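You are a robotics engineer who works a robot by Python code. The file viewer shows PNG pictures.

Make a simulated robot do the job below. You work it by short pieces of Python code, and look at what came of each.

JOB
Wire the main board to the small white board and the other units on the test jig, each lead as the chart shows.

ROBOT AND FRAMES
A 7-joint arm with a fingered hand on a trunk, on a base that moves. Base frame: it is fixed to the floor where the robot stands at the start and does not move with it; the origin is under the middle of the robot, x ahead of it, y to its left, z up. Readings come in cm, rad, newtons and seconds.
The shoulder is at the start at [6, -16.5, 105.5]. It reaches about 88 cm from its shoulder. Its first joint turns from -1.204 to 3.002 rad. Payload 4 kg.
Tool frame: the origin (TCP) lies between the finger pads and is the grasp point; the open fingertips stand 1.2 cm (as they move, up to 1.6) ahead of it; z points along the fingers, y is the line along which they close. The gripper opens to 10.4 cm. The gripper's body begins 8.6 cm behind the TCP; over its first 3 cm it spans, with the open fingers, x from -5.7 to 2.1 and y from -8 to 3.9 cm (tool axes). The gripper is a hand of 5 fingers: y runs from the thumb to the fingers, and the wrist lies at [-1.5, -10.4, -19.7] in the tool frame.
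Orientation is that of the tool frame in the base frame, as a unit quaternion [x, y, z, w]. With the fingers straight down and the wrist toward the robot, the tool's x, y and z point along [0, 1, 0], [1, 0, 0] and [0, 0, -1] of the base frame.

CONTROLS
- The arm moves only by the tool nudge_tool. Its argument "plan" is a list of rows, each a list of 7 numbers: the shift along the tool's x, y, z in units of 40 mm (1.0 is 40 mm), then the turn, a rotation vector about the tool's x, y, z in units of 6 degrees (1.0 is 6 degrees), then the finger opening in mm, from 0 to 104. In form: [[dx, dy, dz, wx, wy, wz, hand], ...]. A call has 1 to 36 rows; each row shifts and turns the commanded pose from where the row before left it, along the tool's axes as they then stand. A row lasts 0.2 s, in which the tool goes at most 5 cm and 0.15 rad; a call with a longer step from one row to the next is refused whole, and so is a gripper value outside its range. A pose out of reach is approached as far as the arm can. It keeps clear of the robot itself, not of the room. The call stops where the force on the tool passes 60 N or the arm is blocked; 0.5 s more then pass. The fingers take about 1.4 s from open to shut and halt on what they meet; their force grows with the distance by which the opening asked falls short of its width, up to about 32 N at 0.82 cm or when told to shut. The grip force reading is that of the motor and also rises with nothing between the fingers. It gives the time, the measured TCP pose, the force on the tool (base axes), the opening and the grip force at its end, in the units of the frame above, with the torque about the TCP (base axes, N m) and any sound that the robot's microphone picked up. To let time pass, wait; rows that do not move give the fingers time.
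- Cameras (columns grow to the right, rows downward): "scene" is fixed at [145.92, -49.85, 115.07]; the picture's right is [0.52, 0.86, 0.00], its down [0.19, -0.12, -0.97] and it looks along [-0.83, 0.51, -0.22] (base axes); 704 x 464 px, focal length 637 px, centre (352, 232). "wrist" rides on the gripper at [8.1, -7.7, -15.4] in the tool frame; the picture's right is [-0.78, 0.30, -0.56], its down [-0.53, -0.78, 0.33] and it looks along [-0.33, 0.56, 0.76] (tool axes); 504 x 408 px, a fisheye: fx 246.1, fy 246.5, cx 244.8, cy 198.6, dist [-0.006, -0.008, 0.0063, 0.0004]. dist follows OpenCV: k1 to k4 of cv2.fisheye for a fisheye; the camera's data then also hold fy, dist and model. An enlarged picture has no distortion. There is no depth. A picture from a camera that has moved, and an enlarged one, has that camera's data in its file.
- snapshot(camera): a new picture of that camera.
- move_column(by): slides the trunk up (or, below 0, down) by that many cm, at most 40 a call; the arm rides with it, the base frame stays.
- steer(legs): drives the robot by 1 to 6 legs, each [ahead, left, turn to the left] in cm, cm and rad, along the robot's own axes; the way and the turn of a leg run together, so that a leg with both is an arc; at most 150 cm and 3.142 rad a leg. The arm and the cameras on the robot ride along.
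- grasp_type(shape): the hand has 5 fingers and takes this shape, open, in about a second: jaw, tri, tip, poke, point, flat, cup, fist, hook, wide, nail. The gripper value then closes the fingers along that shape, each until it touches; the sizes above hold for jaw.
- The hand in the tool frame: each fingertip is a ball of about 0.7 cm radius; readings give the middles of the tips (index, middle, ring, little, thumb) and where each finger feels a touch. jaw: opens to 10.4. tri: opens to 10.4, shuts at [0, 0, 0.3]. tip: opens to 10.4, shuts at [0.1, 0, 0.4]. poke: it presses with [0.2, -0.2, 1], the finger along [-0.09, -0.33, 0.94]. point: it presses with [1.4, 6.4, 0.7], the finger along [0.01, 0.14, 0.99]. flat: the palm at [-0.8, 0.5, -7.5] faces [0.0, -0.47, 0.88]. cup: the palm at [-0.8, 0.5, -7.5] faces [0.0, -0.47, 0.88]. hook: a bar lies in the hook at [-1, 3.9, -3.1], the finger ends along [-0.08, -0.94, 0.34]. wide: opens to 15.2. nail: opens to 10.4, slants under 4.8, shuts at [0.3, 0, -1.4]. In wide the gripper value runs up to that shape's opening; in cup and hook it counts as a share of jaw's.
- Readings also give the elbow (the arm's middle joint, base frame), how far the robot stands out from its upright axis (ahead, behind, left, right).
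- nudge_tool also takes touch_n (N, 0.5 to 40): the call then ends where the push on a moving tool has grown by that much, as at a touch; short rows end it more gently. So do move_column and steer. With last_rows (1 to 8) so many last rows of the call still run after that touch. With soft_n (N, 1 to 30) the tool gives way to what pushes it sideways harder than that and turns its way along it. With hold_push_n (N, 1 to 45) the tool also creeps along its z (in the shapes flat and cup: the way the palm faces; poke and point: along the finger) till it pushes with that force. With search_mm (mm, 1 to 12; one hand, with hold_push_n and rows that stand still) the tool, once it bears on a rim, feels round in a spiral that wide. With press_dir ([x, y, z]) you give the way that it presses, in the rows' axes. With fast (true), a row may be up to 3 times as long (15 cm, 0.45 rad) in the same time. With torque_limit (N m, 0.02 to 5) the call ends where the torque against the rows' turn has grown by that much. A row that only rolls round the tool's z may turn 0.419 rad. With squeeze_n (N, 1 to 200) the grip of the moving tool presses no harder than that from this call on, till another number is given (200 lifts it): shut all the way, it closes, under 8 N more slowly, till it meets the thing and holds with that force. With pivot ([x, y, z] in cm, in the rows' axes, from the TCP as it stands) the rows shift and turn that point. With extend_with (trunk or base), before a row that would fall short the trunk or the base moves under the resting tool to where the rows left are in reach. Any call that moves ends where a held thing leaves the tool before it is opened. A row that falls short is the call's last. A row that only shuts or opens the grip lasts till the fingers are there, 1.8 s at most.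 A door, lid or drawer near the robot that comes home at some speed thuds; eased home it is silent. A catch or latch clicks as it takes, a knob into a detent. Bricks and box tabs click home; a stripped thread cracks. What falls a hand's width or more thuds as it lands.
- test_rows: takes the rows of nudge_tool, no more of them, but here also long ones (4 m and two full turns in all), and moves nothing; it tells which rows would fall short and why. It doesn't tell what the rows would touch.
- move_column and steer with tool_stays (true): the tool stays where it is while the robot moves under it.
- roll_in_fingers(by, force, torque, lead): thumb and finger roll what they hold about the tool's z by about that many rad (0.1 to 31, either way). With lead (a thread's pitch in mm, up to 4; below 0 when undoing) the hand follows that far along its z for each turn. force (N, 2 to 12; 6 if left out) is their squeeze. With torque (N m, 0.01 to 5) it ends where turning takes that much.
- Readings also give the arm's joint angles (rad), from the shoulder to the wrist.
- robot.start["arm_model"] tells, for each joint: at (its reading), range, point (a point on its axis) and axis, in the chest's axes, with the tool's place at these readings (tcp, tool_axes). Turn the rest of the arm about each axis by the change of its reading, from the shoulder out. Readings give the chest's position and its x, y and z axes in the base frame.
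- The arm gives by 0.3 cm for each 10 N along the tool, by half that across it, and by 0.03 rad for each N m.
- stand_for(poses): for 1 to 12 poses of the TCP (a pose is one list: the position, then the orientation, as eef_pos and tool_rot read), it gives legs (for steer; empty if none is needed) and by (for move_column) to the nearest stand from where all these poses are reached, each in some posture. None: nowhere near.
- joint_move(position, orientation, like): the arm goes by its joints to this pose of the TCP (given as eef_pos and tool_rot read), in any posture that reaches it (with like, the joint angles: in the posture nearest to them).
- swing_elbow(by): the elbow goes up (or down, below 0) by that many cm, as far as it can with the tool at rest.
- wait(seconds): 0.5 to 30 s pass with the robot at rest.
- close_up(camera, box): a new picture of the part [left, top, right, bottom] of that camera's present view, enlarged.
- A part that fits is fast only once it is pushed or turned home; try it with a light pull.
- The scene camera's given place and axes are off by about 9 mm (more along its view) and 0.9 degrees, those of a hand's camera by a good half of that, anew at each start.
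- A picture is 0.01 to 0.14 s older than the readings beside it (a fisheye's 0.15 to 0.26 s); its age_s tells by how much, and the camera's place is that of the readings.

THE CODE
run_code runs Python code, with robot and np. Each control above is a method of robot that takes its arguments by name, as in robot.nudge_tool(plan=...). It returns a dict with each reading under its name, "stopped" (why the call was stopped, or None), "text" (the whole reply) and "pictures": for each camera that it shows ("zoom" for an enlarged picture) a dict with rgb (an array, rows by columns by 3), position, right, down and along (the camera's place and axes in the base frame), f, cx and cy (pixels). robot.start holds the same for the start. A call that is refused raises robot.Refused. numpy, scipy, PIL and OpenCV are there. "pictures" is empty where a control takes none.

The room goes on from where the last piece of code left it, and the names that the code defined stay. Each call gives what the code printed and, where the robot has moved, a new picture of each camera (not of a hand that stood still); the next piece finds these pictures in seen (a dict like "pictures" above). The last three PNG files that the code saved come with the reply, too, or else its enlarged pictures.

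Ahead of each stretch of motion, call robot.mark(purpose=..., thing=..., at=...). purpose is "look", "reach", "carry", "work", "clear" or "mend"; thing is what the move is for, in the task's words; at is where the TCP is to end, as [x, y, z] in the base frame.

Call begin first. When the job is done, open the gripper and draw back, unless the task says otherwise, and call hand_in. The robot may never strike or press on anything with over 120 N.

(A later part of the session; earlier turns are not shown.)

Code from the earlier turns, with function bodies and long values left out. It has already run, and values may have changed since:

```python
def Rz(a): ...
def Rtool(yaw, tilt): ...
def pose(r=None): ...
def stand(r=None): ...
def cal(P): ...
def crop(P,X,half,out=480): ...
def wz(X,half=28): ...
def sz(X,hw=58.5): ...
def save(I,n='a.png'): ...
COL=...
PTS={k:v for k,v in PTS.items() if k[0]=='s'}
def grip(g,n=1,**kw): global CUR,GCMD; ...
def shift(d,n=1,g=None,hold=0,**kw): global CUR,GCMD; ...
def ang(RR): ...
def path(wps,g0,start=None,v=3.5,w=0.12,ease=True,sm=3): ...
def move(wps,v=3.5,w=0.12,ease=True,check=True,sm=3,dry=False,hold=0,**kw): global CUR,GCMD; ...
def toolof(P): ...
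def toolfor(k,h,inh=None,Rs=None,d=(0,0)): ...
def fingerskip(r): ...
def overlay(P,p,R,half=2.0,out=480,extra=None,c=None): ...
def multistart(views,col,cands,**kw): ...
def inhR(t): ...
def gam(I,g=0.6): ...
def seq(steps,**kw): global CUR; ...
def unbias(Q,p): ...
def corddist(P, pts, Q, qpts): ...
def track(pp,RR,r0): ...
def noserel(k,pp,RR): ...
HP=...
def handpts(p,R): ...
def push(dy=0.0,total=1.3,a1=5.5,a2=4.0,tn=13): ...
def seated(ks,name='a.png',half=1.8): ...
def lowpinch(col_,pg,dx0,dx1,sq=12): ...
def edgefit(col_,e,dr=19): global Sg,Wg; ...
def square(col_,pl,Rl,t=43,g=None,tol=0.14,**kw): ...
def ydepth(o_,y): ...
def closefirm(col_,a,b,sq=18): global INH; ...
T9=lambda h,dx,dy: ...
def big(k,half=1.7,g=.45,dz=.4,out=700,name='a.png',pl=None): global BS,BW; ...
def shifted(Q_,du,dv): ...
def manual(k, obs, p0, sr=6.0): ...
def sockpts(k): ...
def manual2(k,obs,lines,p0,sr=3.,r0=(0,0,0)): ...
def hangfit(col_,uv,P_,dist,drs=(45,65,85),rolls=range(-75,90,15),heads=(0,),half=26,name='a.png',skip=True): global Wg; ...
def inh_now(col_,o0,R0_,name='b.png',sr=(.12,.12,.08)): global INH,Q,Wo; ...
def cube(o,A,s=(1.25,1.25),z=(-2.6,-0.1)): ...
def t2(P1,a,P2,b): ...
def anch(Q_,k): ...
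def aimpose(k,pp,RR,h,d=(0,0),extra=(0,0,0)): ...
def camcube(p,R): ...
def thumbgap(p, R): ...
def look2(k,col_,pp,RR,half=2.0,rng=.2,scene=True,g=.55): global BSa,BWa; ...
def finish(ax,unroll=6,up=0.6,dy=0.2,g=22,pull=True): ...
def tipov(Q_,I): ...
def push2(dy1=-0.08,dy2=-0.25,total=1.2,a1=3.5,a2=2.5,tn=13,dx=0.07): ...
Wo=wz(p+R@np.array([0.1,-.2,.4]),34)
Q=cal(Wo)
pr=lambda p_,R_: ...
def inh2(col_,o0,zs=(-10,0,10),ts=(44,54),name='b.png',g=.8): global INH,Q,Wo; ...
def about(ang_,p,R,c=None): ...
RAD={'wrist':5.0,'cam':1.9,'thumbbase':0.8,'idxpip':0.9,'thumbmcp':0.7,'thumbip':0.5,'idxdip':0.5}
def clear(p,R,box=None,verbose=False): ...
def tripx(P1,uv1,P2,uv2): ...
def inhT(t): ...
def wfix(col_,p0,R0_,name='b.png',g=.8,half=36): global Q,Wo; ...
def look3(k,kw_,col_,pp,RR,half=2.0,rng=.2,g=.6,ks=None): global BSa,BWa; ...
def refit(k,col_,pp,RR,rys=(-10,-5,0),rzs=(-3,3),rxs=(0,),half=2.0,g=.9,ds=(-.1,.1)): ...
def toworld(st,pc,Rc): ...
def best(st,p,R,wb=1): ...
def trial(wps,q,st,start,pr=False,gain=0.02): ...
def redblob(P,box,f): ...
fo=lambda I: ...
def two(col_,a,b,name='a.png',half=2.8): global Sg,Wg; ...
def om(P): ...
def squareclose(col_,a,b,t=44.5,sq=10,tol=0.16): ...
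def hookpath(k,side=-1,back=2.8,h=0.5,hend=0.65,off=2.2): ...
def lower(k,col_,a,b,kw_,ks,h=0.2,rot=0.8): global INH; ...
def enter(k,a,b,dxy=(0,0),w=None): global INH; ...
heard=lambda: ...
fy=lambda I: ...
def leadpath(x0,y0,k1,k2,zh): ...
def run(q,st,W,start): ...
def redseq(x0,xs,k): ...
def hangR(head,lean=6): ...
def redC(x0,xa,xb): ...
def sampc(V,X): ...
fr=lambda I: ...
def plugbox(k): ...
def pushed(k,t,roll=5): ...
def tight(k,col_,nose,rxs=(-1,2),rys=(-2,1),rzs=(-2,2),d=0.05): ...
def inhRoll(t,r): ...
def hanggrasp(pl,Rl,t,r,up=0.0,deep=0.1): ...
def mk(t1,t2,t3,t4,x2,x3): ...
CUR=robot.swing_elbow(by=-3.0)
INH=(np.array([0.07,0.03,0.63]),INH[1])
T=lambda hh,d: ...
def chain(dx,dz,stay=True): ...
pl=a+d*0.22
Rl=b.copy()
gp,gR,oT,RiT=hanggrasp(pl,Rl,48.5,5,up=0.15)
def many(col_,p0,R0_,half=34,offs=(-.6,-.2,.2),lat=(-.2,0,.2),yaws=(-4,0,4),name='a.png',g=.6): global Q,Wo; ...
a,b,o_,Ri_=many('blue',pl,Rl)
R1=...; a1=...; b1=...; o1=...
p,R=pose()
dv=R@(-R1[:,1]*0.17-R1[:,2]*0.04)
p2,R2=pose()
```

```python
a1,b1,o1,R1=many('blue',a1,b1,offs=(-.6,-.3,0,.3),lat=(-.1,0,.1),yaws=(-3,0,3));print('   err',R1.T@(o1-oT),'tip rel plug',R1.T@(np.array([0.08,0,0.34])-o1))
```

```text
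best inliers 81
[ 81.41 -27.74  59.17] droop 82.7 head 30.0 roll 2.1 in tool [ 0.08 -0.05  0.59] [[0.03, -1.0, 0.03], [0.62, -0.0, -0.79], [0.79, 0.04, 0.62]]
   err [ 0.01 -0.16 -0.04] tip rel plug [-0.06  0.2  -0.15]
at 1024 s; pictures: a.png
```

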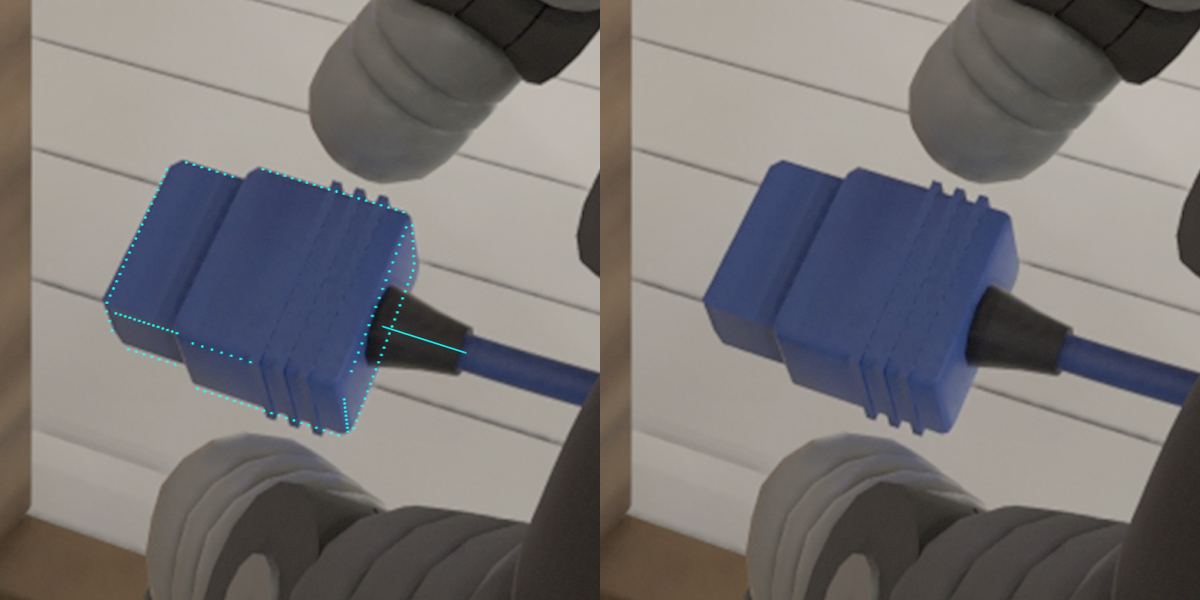

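```python
p,R=pose();dv=R@(-R1[:,1]*0.22-R1[:,2]*0.03);print(dv)
shift(dv,n=1,hold=3)
a1,b1,o1,R1=many('blue',a1,b1,offs=(-.6,-.3,0,.3),lat=(-.1,0,.1),yaws=(-3,0,3));tr=R1.T@(np.array([0.08,0,0.34])-o1);print('tip rel plug',tr)
if -0.25<tr[1]<0.1 and -0.35<tr[2]<0.0:
    grip(0,squeeze_n=7);grip(0,n=3,squeeze_n=10)
    a,b=inh2('blue',o1,zs=(-3,3,8),ts=(46,52))
    t_=np.array(CUR['fingertips']);print('pinch in plug frame',INH[1].T@(t_[0]-INH[0]),INH[1].T@(t_[4]-INH[0]))
```

```text
[-0.11  0.19  0.  ]
t 1024.6 pos [81.37, -27.64, 59.79] rot [0.808, -0.448, -0.314, -0.22] F [-0.5, 0.4, 0.2] T [0.02, 0.01, -0.01] gap 2.53 grip 0.1 stopped None
    ['mean force: [-0.13, 0.15, -0.22]', "joints allow a turn about the tool's z of: [6.283, -2.443]"]
best inliers 78
[ 81.12 -27.24  59.28] droop 82.4 head 30.9 roll 1.9 in tool [0.05 0.01 0.77] [[0.02, -1.0, 0.04], [0.61, -0.02, -0.79], [0.79, 0.04, 0.61]]
tip rel plug [-0.01  0.35 -0.24]
at 1025 s; pictures: scene, wrist, a.png
```

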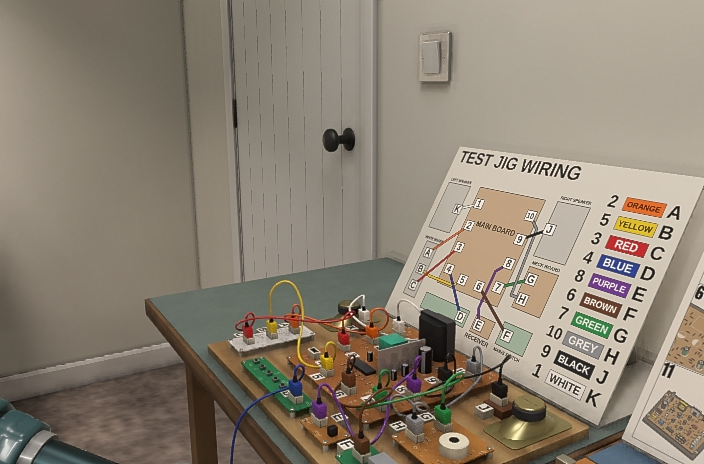

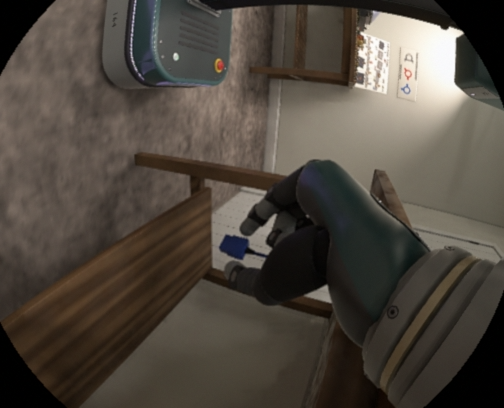

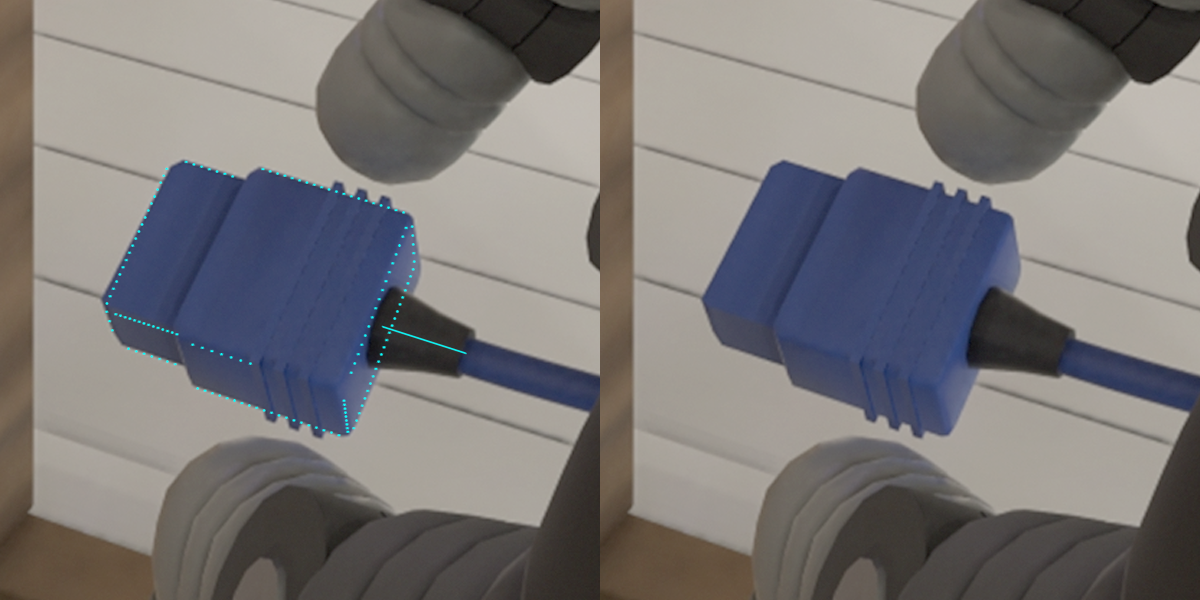

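```python
p,R=pose();up=R.T@np.array([0,0,1.]);print('up in tool',up)
for k,v in HP.items():
    v=np.array(v,float)-o1;s=v@up
    if s>1:print(k,round(s,1),(v-up*s).round(2),round(np.linalg.norm(v-up*s)-RAD.get(k,0),2))
print(CUR['text'])
c=p+R@np.array([-2.5,0,-2]);save(gam(crop(cal(wz(c,70)),c,5.5,900)['rgb'],.5))
```

```text
up in tool [-0.7  -0.07 -0.71]
ringlow 4.7 [-0.02  1.34 -0.12] 1.35
ringlow2 5.0 [-0.16  3.16 -0.17] 3.17
litlow 6.4 [-0.48  1.46  0.32] 1.57
litlow2 6.7 [-0.62  3.19  0.28] 3.26
litback 7.9 [-0.31  3.07 -0.01] 3.09
litmcp 10.0 [ 1.3   3.73 -1.69] 4.3
midlow 3.5 [ 0.94  3.05 -1.26] 3.44
idxpip 2.2 [ 1.79  4.05 -2.21] 4.06
thumbbase 4.3 [ 5.21 -4.69 -4.7 ] 7.63
cam 6.3 [ 12.47  -7.23 -11.67] 16.65
wrist 16.3 [ 9.94 -9.2  -8.94] 11.23
thumbip 1.3 [ 1.79 -2.51 -1.52] 2.94
thumbmcp 2.9 [ 3.32 -4.09 -2.88] 5.31
midpip 3.3 [ 1.06  3.7  -1.44] 3.25
ringpip 4.8 [ 0.42  3.55 -0.79] 2.86
litpip 6.6 [-0.03  3.38 -0.33] 2.64
th1a 1.7 [ 2.17 -2.9  -1.86] 3.53
th1b 3.3 [ 3.79 -4.24 -3.34] 5.85
th2a 2.1 [ 2.56 -3.3  -2.2 ] 4.12
th2b 3.6 [ 4.26 -4.39 -3.79] 6.45
th3a 2.5 [ 2.94 -3.7  -2.54] 4.71
th3b 4.0 [ 4.74 -4.54 -4.25] 7.06
idxmid 1.4 [ 1.46  3.29 -1.8 ] 3.33
t: 1024.6
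eef_pos: [81.37, -27.64, 59.79]
tool_rot: [0.808, -0.448, -0.314, -0.22]
wrist_force: [-0.5, 0.4, 0.2]
mean force: [-0.13, 0.15, -0.22]
wrist_torque: [0.02, 0.01, -0.01]
finger_gap: 2.53
grip_force: 0.1
shape: tip
fingertips: [[0.01, 1.9, 0.36], [-0.92, -0.2, -4.77], [-2.44, -0.7, -5.57], [-3.63, -0.81, -6.27], [-0.03, -1.93, 0.32]]
joint angles: [-0.124, 0.812, 0.279, 0.951, -1.438, 1.651, -0.03]
elbow: [76.13, -56.93, 87.57]
joints allow a turn about the tool's z of: [6.283, -2.443]
trunk travel left (down, up): [-60.2, 30.8]
robot x, y, heading: [34.53, -62.36, 1.57]
stands out: [36.8, 24.0, 24.0, 67.4]
chest position: [35.12, -61.96, 110.76]
chest axes: [[-0.0013, 1.0, -0.0008], [-1.0, -0.0013, 0.0041], [0.0041, 0.0008, 1.0]]
at 1025 s; pictures: a.png
```

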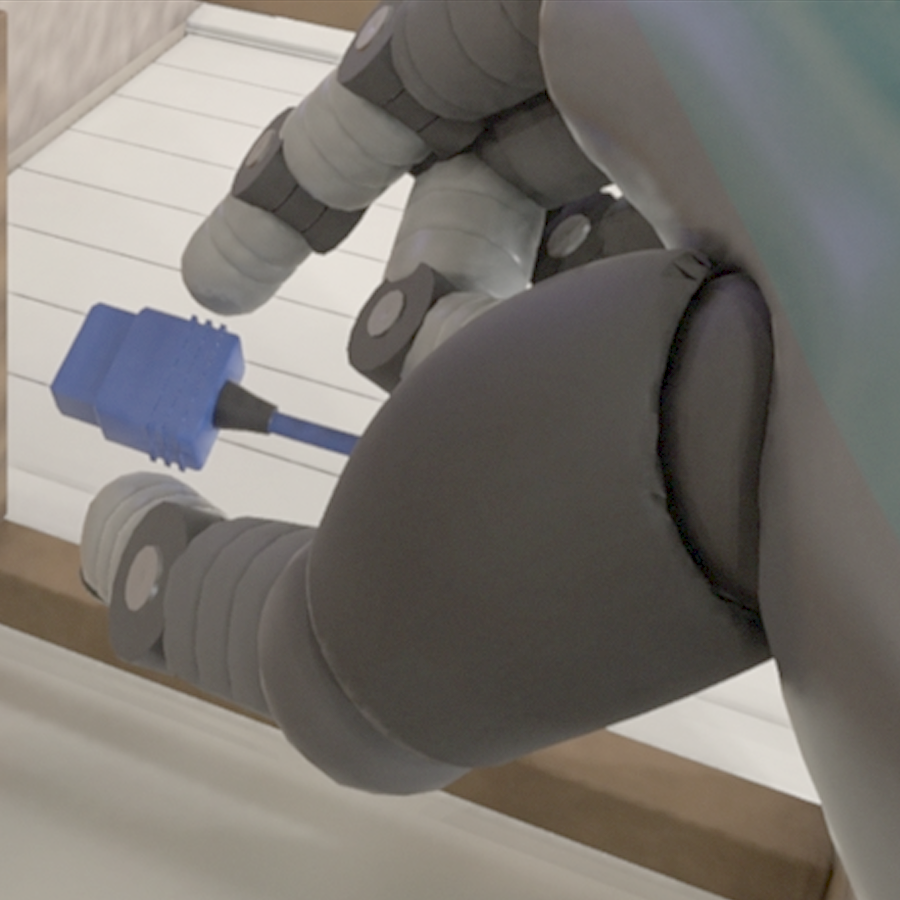

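```python
print(clear(*toolfor('4',-0.75,inh=(oT,inhRoll(54,5)))))
p,R=pose();c=p+R@np.array([0.08,0,0.34])
# turn so that the knuckles (above the pinch) move away from the cord, toward +tool x and +tool y
upw=np.array([0,0,1.]);away=R@np.array([0.7,0,-0.7]);away[2]=0;away/=np.linalg.norm(away);side=R[:,1].copy();side[2]=0;side/=np.linalg.norm(side)
w=np.cross(upw,away)*3.2+np.cross(upw,side)*1.5;print(w)
seq([([0,0,0],w,3),([0,0,0],None,5)],piv=c-p)
a1,b1,o1,R1=many('blue',a1,b1,offs=(-.9,-.6,-.3,0),lat=(-.1,0,.1),yaws=(-3,0,3));tr=R1.T@(np.array([0.08,0,0.34])-o1);print('tip rel plug',tr)
```

```text
[(np.float64(1.51), 'th1a'), (np.float64(1.59), 'thumbip'), (np.float64(1.7), 'th2a')]
[3.52 0.31 0.  ]
t 1026.3 pos [81.33, -27.87, 59.81] rot [0.798, -0.441, -0.328, -0.246] F [-0.6, 0.2, 0.0] T [0.01, 0.03, -0.03] gap 2.53 grip 0.1 stopped None
    ['mean force: [-0.05, -0.16, 0.01]', "joints allow a turn about the tool's z of: [6.283, -5.236]"]
best inliers 79
[ 81.39 -27.63  59.29] droop 83.7 head 29.4 roll 1.9 in tool [ 0.2  -0.02  0.47] [[0.05, -1.0, 0.05], [0.58, -0.01, -0.81], [0.81, 0.07, 0.58]]
tip rel plug [-0.03  0.04 -0.17]
at 1026 s; pictures: scene, wrist, a.png
```

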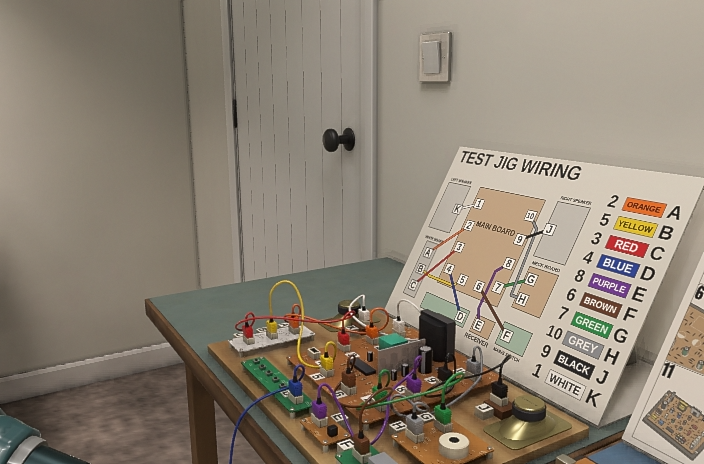

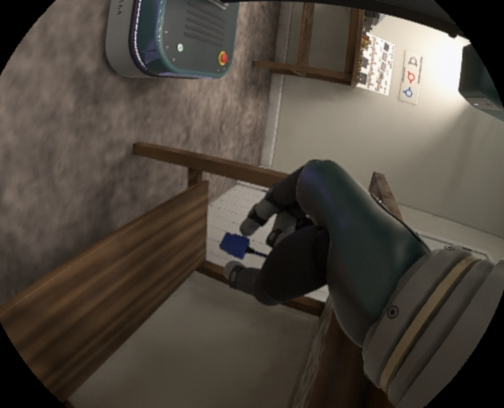

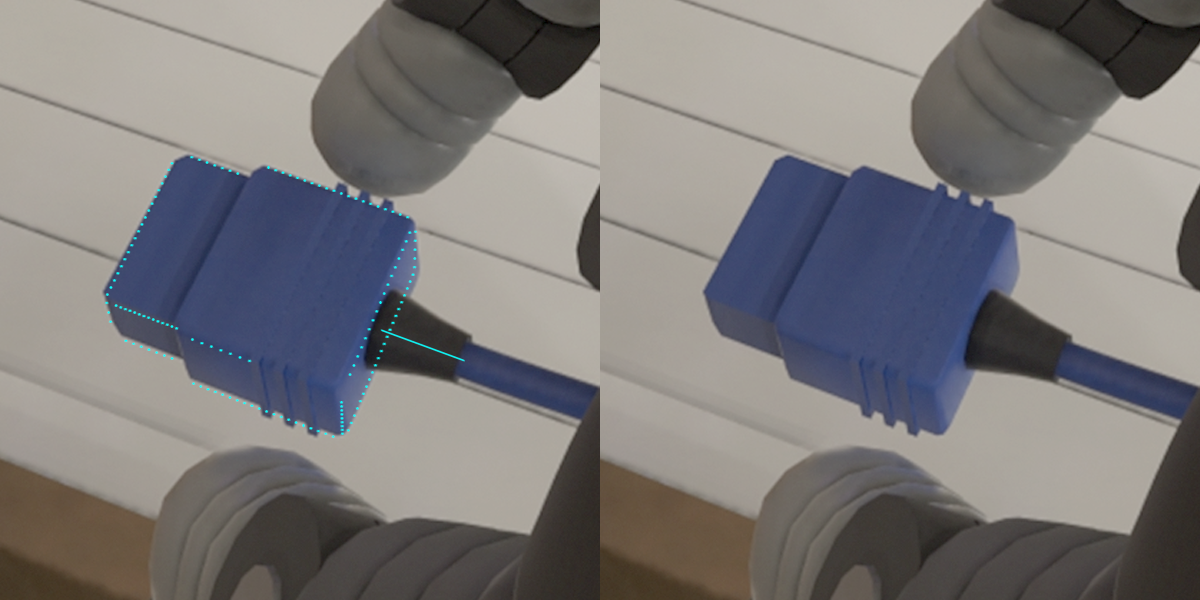

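```python
grip(0,squeeze_n=7);grip(0,n=3,squeeze_n=10)
a,b=inh2('blue',o1,zs=(-3,3,8),ts=(48,54),g=.6)
t_=np.array(CUR['fingertips']);print('pinch in plug frame',INH[1].T@(t_[0]-INH[0]),INH[1].T@(t_[4]-INH[0]))
```

```text
t 1027.6 pos [81.33, -27.87, 59.81] rot [0.798, -0.441, -0.328, -0.246] F [-0.1, -0.4, 0.1] T [0.04, 0.04, -0.01] gap 1.33 grip 7.1 stopped None
    ['mean force: [0.02, 0.19, -0.05]', 'touch: [[0.16, 0.66, 0.38], -, -, -, [-0.17, -0.92, 0.23]]', "joints allow a turn about the tool's z of: [6.283, -5.236]"]
t 1028.5 pos [81.33, -27.87, 59.81] rot [0.798, -0.441, -0.328, -0.246] F [-0.3, 0.4, -1.1] T [-0.03, -0.02, 0.01] gap 1.13 grip 10.0 stopped None
    ['mean force: [-0.13, 0.05, 0.04]', 'touch: [[0.1, 0.74, 0.38], -, -, -, [0.03, -0.85, 0.33]]', "joints allow a turn about the tool's z of: [6.283, -5.236]"]
best inliers 60
in hand [ 0.26 -0.23  0.35] axis [ 0.8  -0.03  0.59] x [-0.04 -1.   -0.01] tips [0.09 1.04 0.41] [ 0.   -1.53  0.37]
pinch in plug frame [-1.26 -0.17 -0.14] [ 1.31 -0.14 -0.16]
at 1029 s; pictures: scene, wrist, b.png
```

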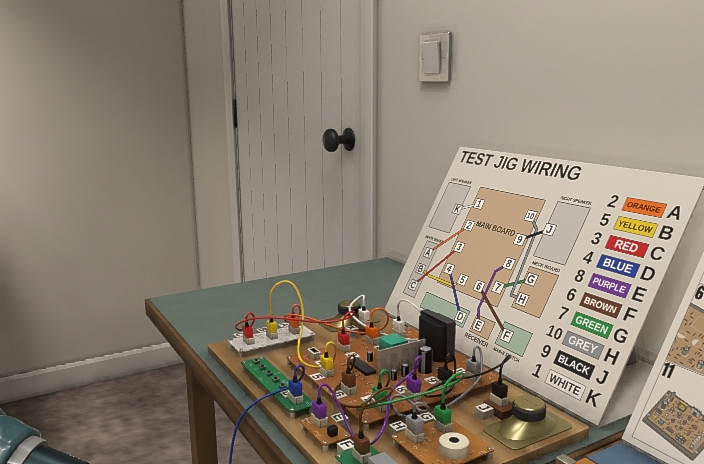

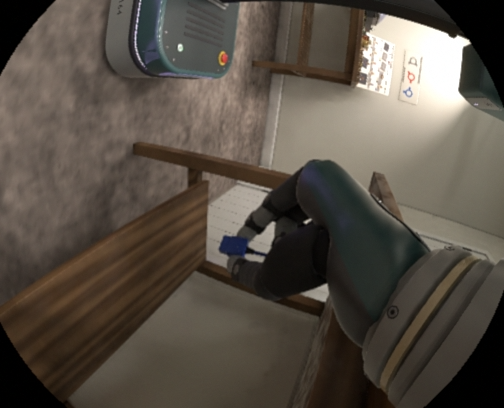

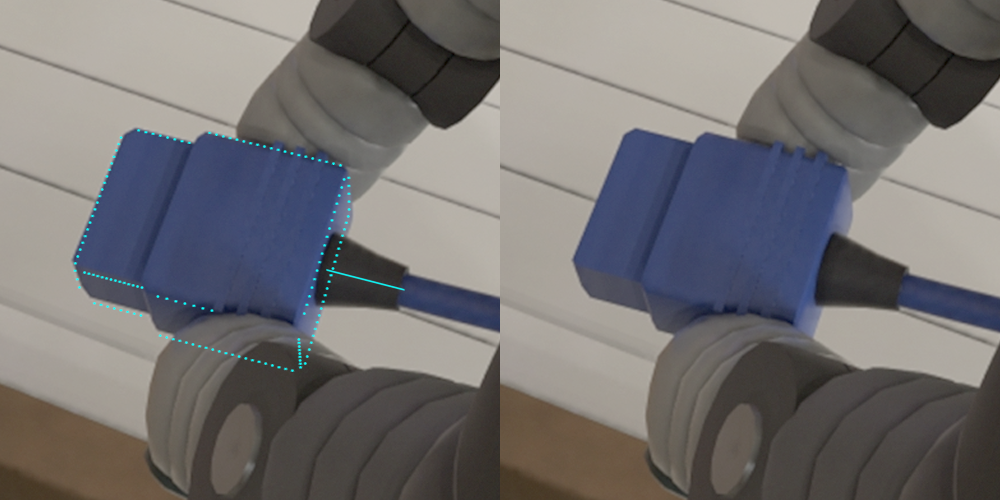

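```python
p,R=pose();q=np.array(CUR['joint angles']);st=stand()
INH=(np.array([0.2,-0.15,0.42]),inhR(52))
t4,R4=toolfor('4',1.2)
W3=[([81.2,-30,64],R,0),([80,-31.5,76],Rtool(197,51),0),([78.5,-30.5,85],Rtool(184,52),0),([77.5,-25,89],R4,0)]
print(run(q,st,W3,(p,R)),min(clear(x_[0],x_[1])[0] for x_ in path(W3,0)))
robot.mark(purpose='carry',thing='blue lead, second plug to socket 4',at=t4.round(1).tolist())
r=move(W3,v=2.2,sm=4,hold=2)
COL['blue']=(38,47,105)
a,b=inh2('blue',INH[0],zs=(-3,3),ts=(48,54),g=.7)
t_=np.array(CUR['fingertips']);print('pinch in plug frame',INH[1].T@(t_[0]-INH[0]),INH[1].T@(t_[4]-INH[0]))
c=np.array([76,-16,84.]);Wy=crop(cal(wz(c,50)),c,8,700);Sy=crop(cal(sz(c)),c,8,700);save(np.hstack([gam(Wy['rgb'],.7),gam(Sy['rgb'],.7)]),'a.png')
```

```text
(array([-0.67,  0.83,  0.98,  1.93, -1.17,  1.31,  1.  ]), 'ok  m0.38(j6) st0.13 q6min1.31 q2max0.83') (np.float64(4.54), 'neck')
t 1032.6 pos [77.53, -25.13, 89.1] rot [-0.635, 0.635, 0.312, 0.31] F [-0.4, 0.3, -0.6] T [-0.03, 0.0, 0.02] gap 1.09 grip 10.2 stopped None
    ['mean force: [0.28, 0.39, -0.07]', 'touch: [[0.1, 0.72, 0.4], -, -, -, [-0.06, -0.84, 0.27]]', "joints allow a turn about the tool's z of: [1.745, -2.793]"]
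best inliers 56
in hand [ 0.26 -0.23  0.37] axis [ 0.82 -0.03  0.57] x [-0.01 -1.   -0.04] tips [0.09 1.04 0.41] [ 0.   -1.53  0.37]
pinch in plug frame [-1.27 -0.1  -0.16] [ 1.3  -0.19 -0.18]
at 1033 s; pictures: scene, wrist, b.png, a.png
```

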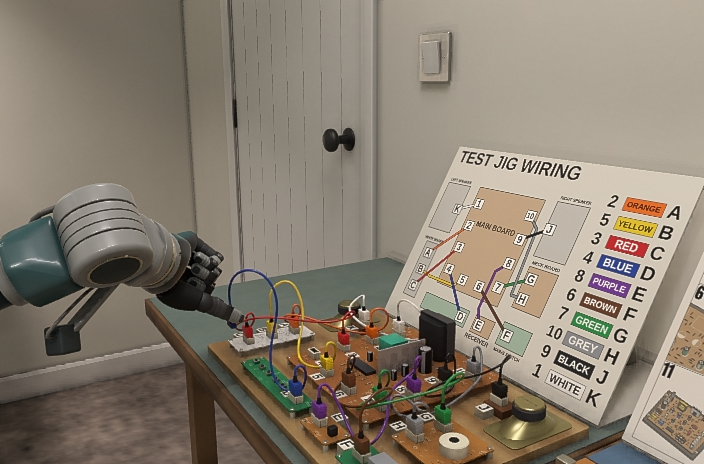

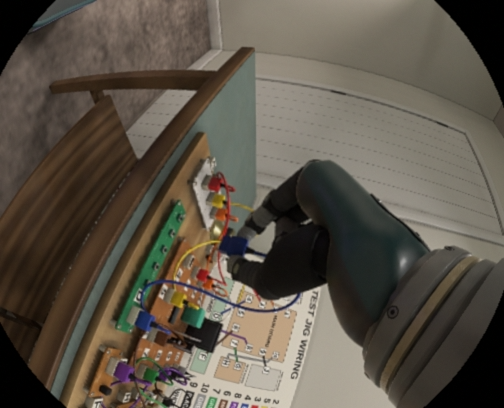

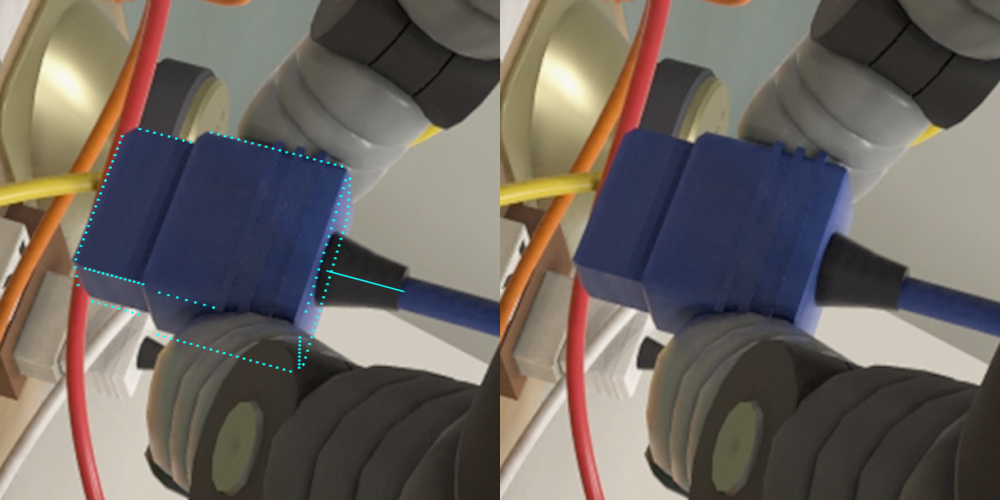

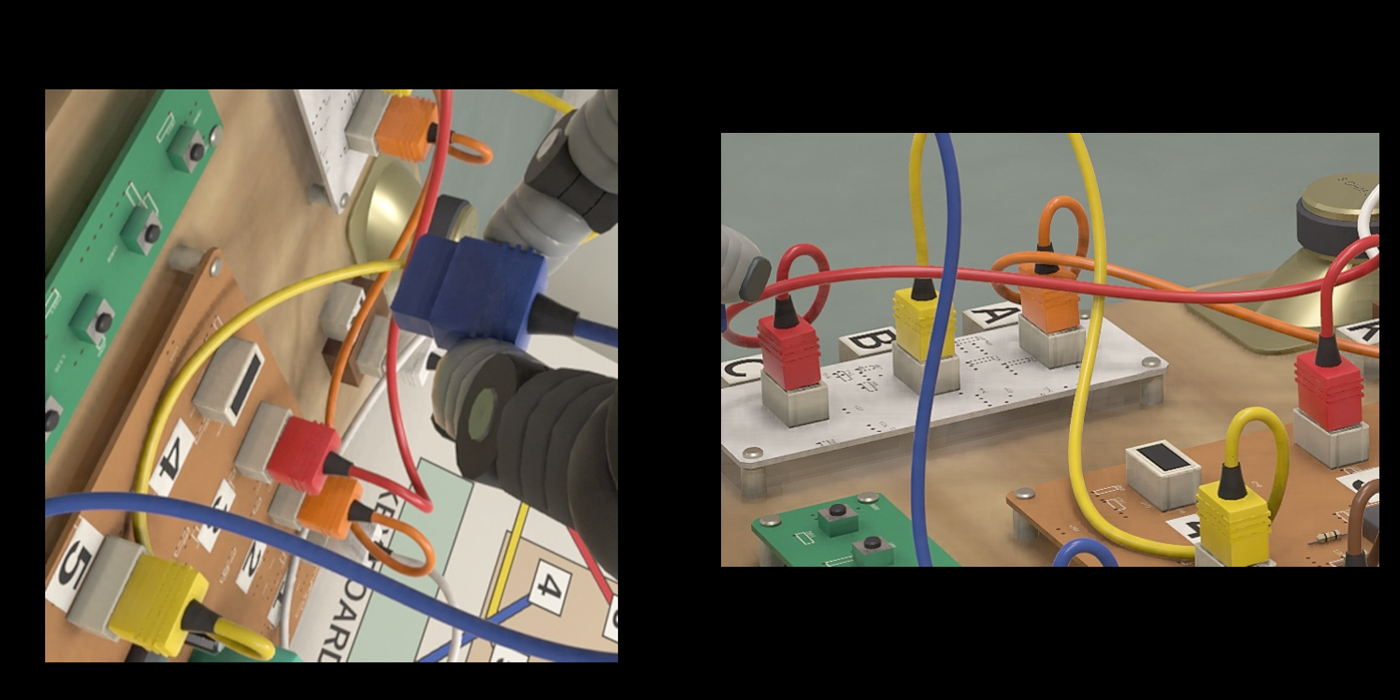

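```python
yS=[(1075,135),(1092,175),(1099,230),(1099,300),(1090,370),(1078,430),(1076,480),(1090,520),(1130,545),(1190,553)]
yS=[(u-700,v) for u,v in yS]
yW=[(400,266),(330,273),(270,298),(220,335),(180,385),(152,440),(140,490),(140,540)]
print(corddist(Wy,yW,Sy,yS).round(1))
rS=[(u-700,v) for u,v in[(760,295),(850,277),(950,272),(1050,282),(1150,295),(1250,292),(1330,272),(1378,248)]]
print(corddist(Wy,[(445,100),(436,170),(425,230),(392,330),(393,400),(405,455)],Sy,rS).round(1))
bS=[(u-700,v) for u,v in[(942,135),(952,190),(950,260),(940,340),(925,420),(918,490),(925,565)]]
print(corddist(Wy,[(120,498),(200,508),(280,535),(380,578),(480,622),(580,650)],Sy,bS).round(1))
t4,R4=toolfor('4',-0.69,inh=(INH[0],inhR(53)))
for k in('idxdip','idxmid','idxpip','midpip','midlow','ringlow','litlow','thumbip','thumbmcp'):print(k,(t4+R4@np.array(HP[k])).round(1))
```

```text
[[ 72.4 -13.   83.5   0.4]
 [ 73.4 -13.8  82.    0.2]
 [ 74.9 -14.8  81.2   0.2]
 [ 76.4 -15.6  80.8   0.5]
 [ 77.9 -16.   80.6   0.5]
 [ 79.2 -15.8  80.5   0.1]
 [ 80.2 -15.9  80.8   0.1]
 [ 81.3 -17.1  81.8   0.2]]
[[ 70.5 -18.6  84.6   4. ]
 [ 71.2 -16.4  84.4   0.1]
 [ 72.3 -15.2  84.4   0.4]
 [ 72.6  -8.9  82.8   1.2]
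 [ 75.2 -11.   84.1   0.1]
 [ 75.7  -8.3  84.3   0.4]]
[[ 81.6 -21.7  83.    0.4]
 [ 81.3 -21.6  84.3   0.3]
 [ 81.3 -21.3  85.7   0.6]
 [ 81.3 -21.   87.5   0.6]
 [ 81.5 -20.8  89.3   0.8]
 [ 81.4 -20.7  91.    0.1]]
idxdip [ 73.9 -14.8  82.1]
idxmid [ 73.2 -15.6  82.9]
idxpip [ 72.5 -16.2  83.7]
midpip [ 73.  -15.3  84.9]
midlow [ 73.6 -15.1  85.2]
ringlow [ 75.4 -13.8  86.4]
litlow [ 75.4 -13.4  88.1]
thumbip [ 79.  -15.5  82.5]
thumbmcp [ 80.7 -17.8  83.7]
at 1033 s; pictures: none, as the robot has not moved
```

```python
INH=(np.array([0.24,-0.2,0.39]),inhR(52.5))
T=lambda hh,d:(*toolfor('4',hh,d=d),0)
W4=[T(3.8,(0.6,-5.5)),T(1.8,(0.6,-1.8)),T(0.95,(0.1,-0.2)),T(0.8,(0,0))]
print([clear(w[0],w[1])[0] for w in W4])
r=move(W4,v=1.3,sm=3,hold=3,touch_n=3)
p,R=pose();pp,RR=p+R@INH[0],R@INH[1];print(noserel('4',pp,RR),CUR['fingertips'][0],CUR['fingertips'][4])
c=PTS['s4']+[0,0,1];save(np.hstack([gam(crop(cal(wz(c,50)),c,4,700)['rgb'],.7),gam(crop(cal(sz(c)),c,4,700)['rgb'],.7)]),'b.png')
```

```text
[(np.float64(5.18), 'idxdip'), (np.float64(3.22), 'thumbip'), (np.float64(2.18), 'thumbip'), (np.float64(2.11), 'thumbip')]
t 1038.5 pos [76.44, -13.67, 83.54] rot [0.635, -0.633, -0.313, -0.313] F [0.8, 0.1, -0.2] T [0.02, -0.02, 0.0] gap 1.09 grip 10.4 stopped None
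    ['mean force: [-0.08, -0.23, 0.14]', 'touch: [[0.14, 0.74, 0.47], -, -, -, [0.05, -0.88, 0.28]]', "joints allow a turn about the tool's z of: [1.571, -2.793]"]
[-0.01 -0.01  0.69] [0.09, 1.04, 0.41] [0.0, -1.53, 0.37]
at 1039 s; pictures: scene, wrist, b.png
```

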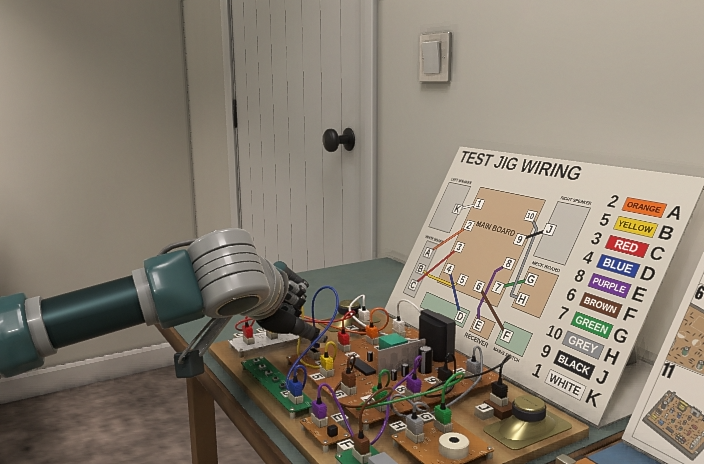

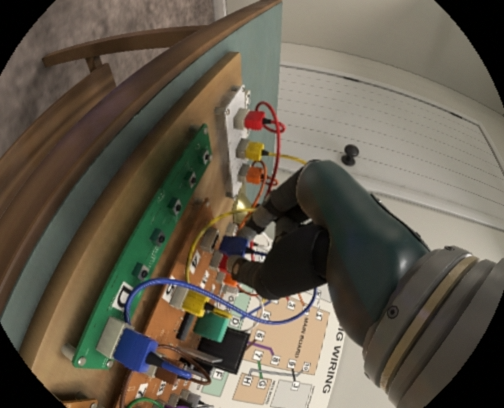

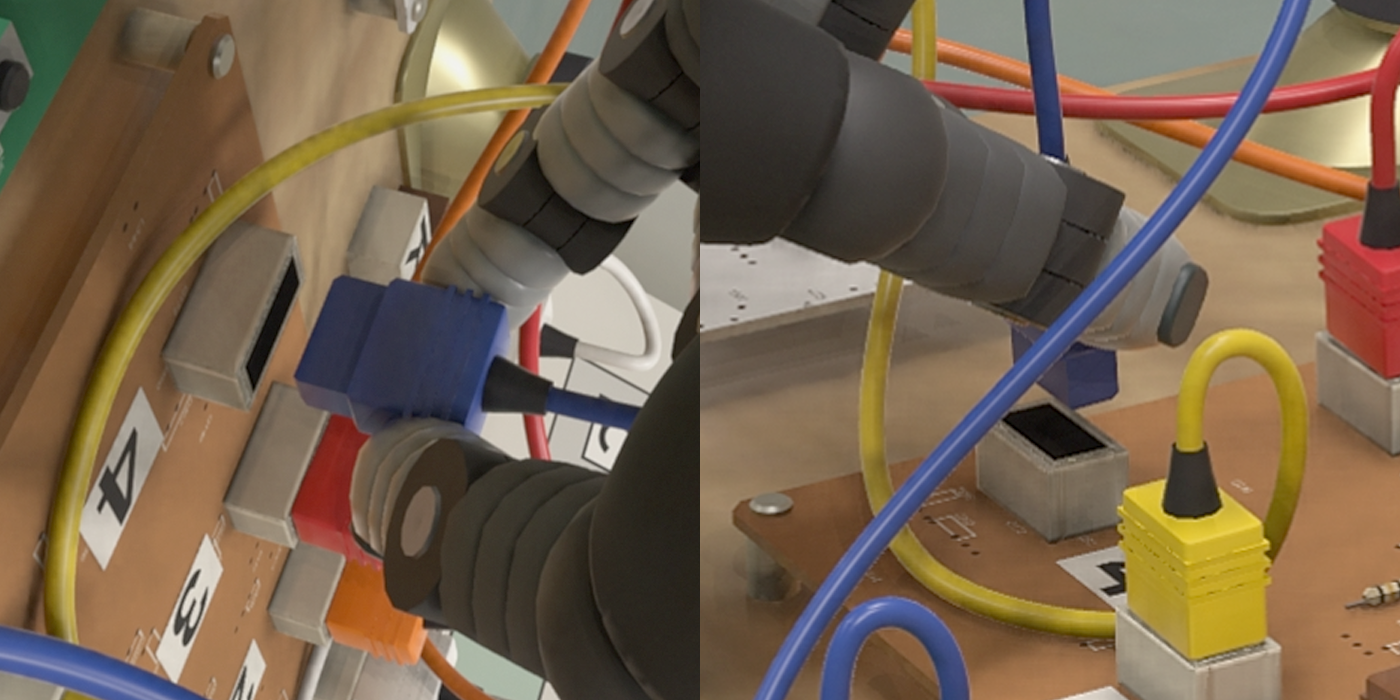

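```python
print(sampc(cal(wz(pp,30)),pp))
COL['blue']=(42,50,95)
a,b=look3('4','4','blue',pp,RR,rng=.15)
```

```text
[27. 30. 51.]
  wrist anchor [ 0.05 -0.04] [10 10  0 10 10 10 10]
  scene anchor [-0.01 -0.01] [10 10  0 10 10 10 10]
best inliers 74
nose [-0.06  0.22  0.5 ] [ 1.9 -0.6 -2.6]
at 1039 s; pictures: a.png
```

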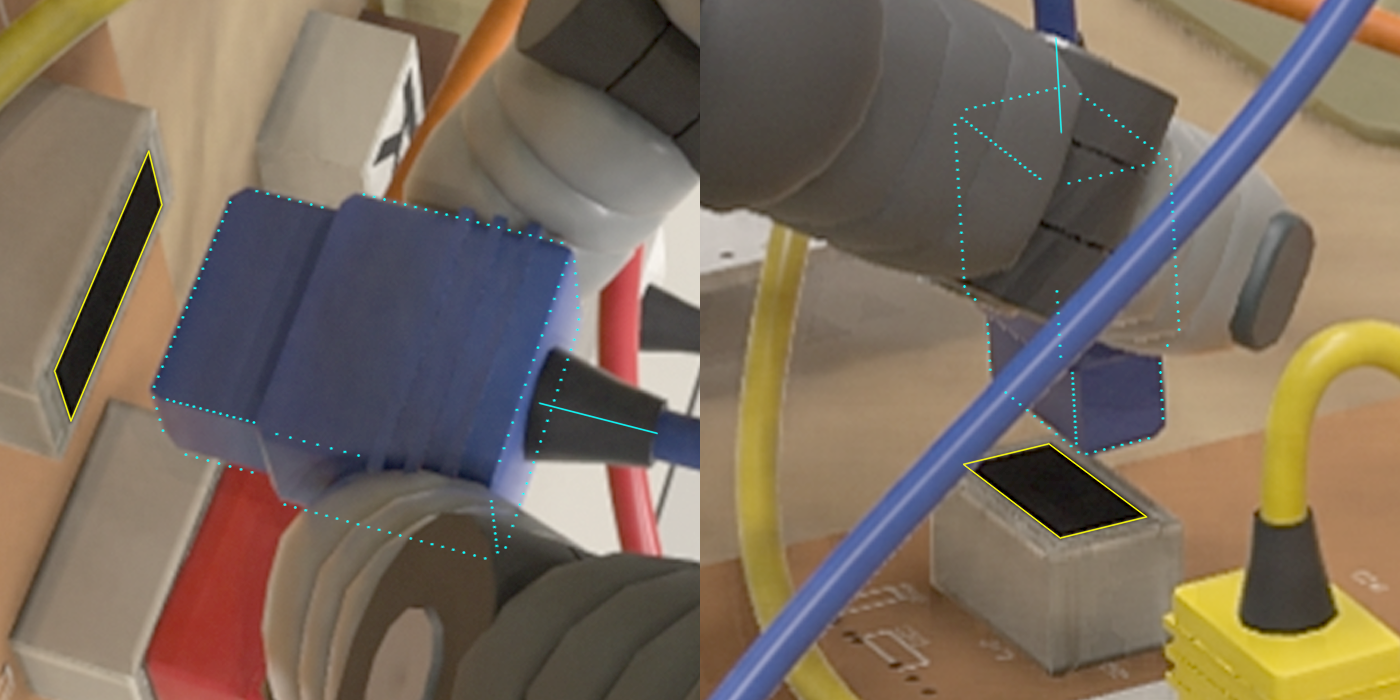

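```python
robot.mark(purpose='work',thing='blue plug into socket 4',at=toolfor('4',-0.69)[0].round(1).tolist())
a,b=lower('4','blue',a,b,'4','4',h=0.27,rot=0.6)
```

```text
t 1040.1 pos [76.55, -13.61, 83.19] rot [0.643, -0.632, -0.316, -0.296] F [0.3, 0.9, 0.1] T [0.03, -0.02, 0.01] gap 1.09 grip 10.0 stopped None
    ['mean force: [-0.25, 0.09, -0.17]', 'touch: [[0.12, 0.71, 0.38], -, -, -, [0.1, -0.95, 0.27]]', "joints allow a turn about the tool's z of: [4.538, -2.793]"]
expected [0.   0.24 0.14]
  wrist anchor [ 0.01 -0.19] [10 10  0 10 10 10 10]
  scene anchor [-0.02  0.  ] [10 10  0  5 10  5  4]
best inliers 73
nose [0.06 0.09 0.33] [ 0.5  0.5 -1.2]
at 1040 s; pictures: scene, wrist, a.png
```

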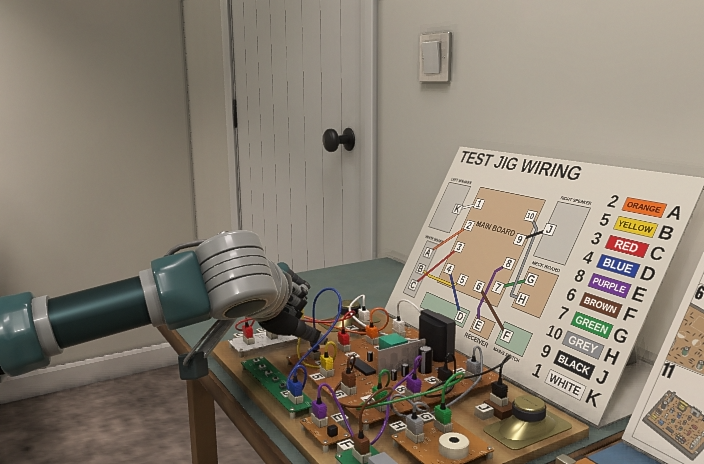

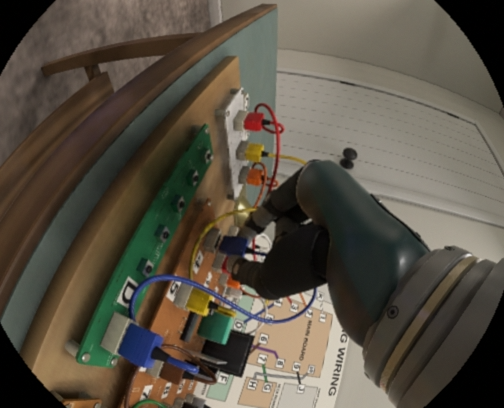

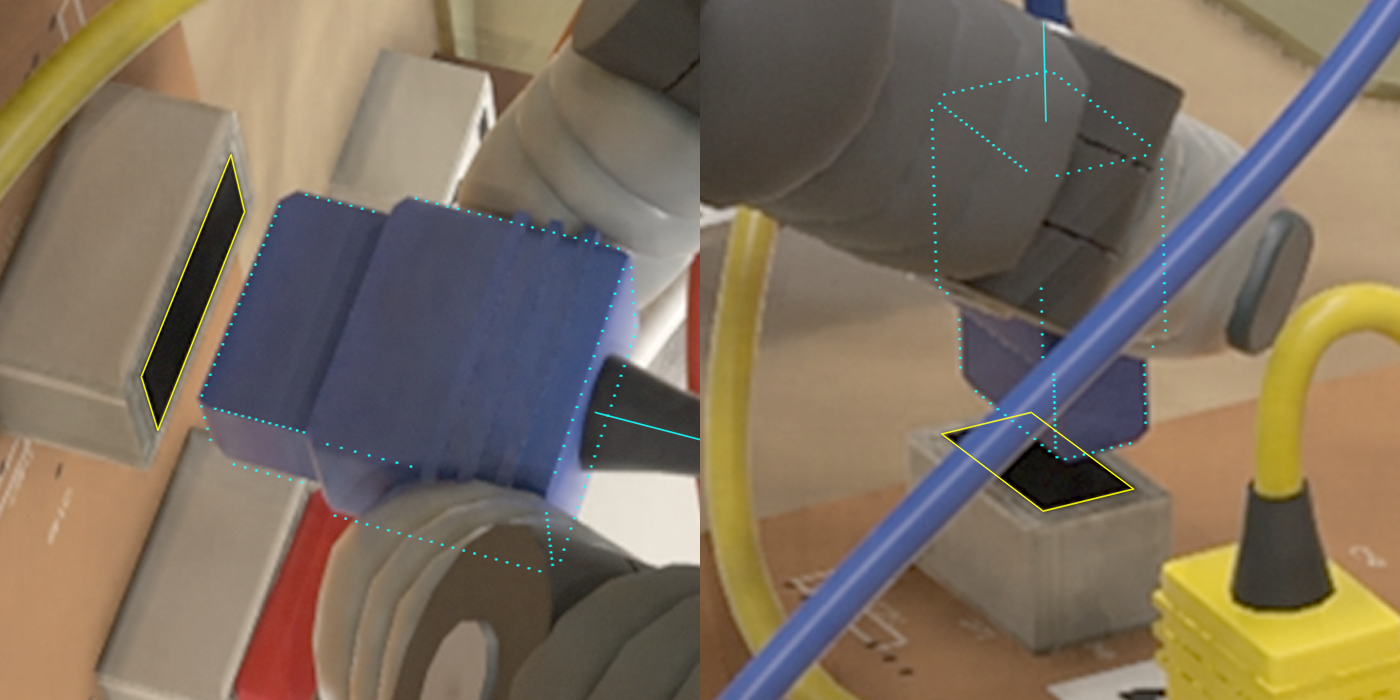

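```python
p,R=pose();INH=(R.T@(a-p),R.T@b)
seq([([-0.07,-0.09,-0.17],[0,0.3,0.6],2),([0,0,0],None,3)],touch_n=3.5)
a,b=look3('4','4','blue',a+[-0.07,-0.09,-0.17],b,rng=.12)
```

```text
t 1041.5 pos [76.45, -13.8, 83.07] rot [0.644, -0.63, -0.322, -0.292] F [-0.4, -0.1, -0.3] T [-0.02, -0.01, 0.01] gap 1.09 grip 10.2 stopped None
    ['mean force: [0.11, 0.22, 0.1]', 'touch: [[0.12, 0.69, 0.45], -, -, -, [0.05, -0.83, 0.32]]', "joints allow a turn about the tool's z of: [4.538, -2.793]"]
  wrist anchor [ 0.1  -0.07] [10 10  0 10 10 10 10]
  scene anchor [-0.02 -0.  ] [10 10  0  5 10  3  3]
best inliers 71
nose [-0.05 -0.07  0.07] [-4.8 -1.7 -1.4]
at 1041 s; pictures: scene, wrist, a.png
```

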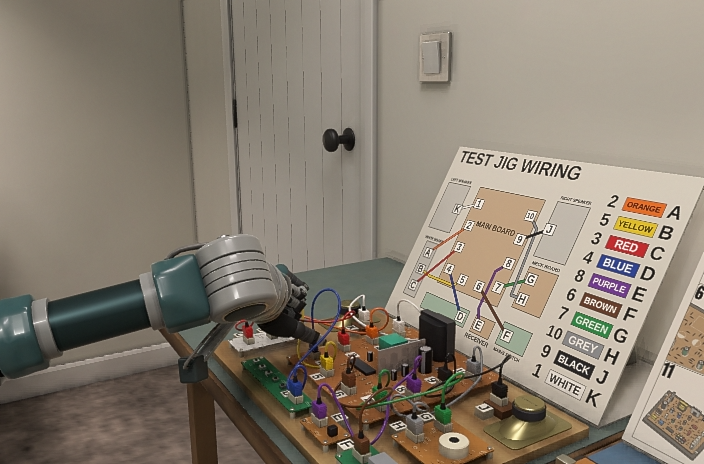

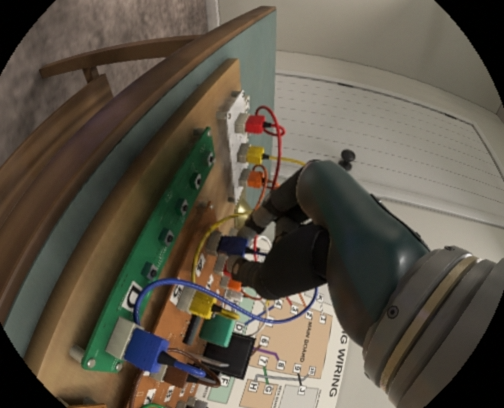

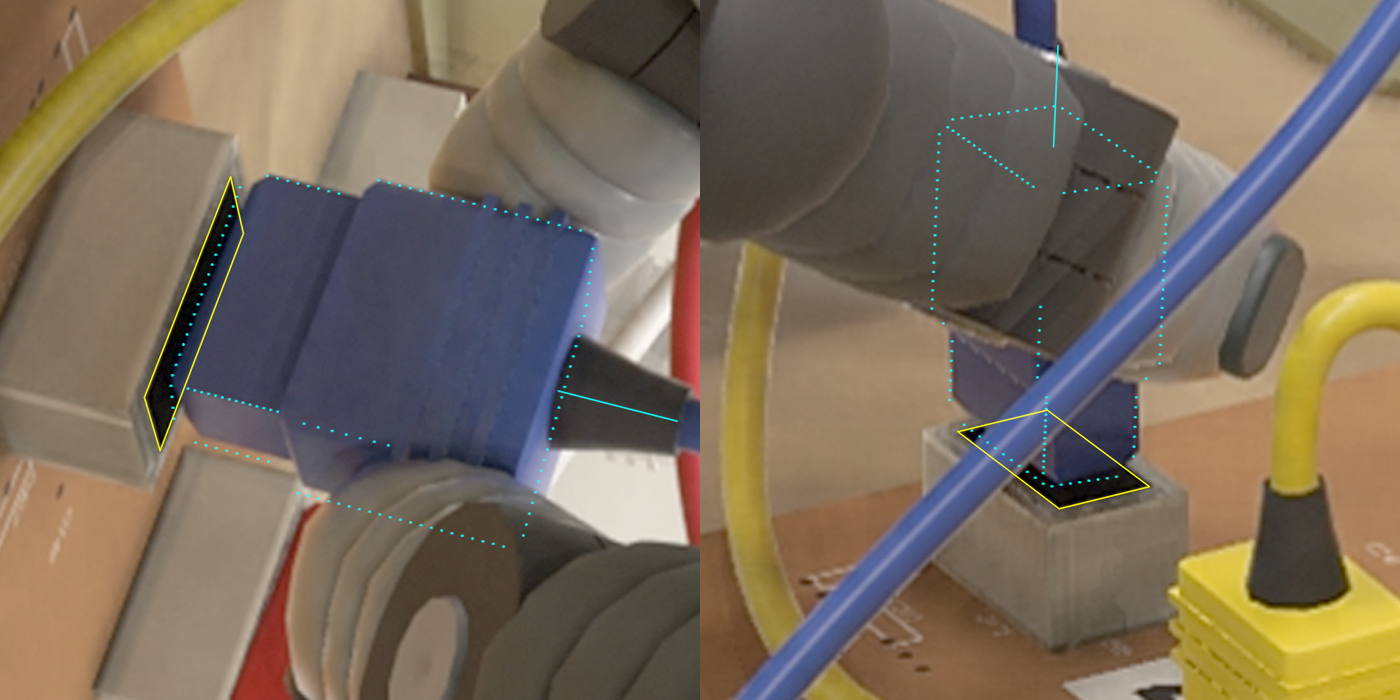

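```python
a,b=tight('4','blue',np.array([-0.02,-0.03,0.17]),rxs=(0.5,1.5),rys=(0,1),rzs=(-1.5,0),d=0.04)
```

```text
best inliers 76
nose [-0.05 -0.06  0.12] [0.6 1.3 0.7]
at 1041 s; pictures: a.png
```

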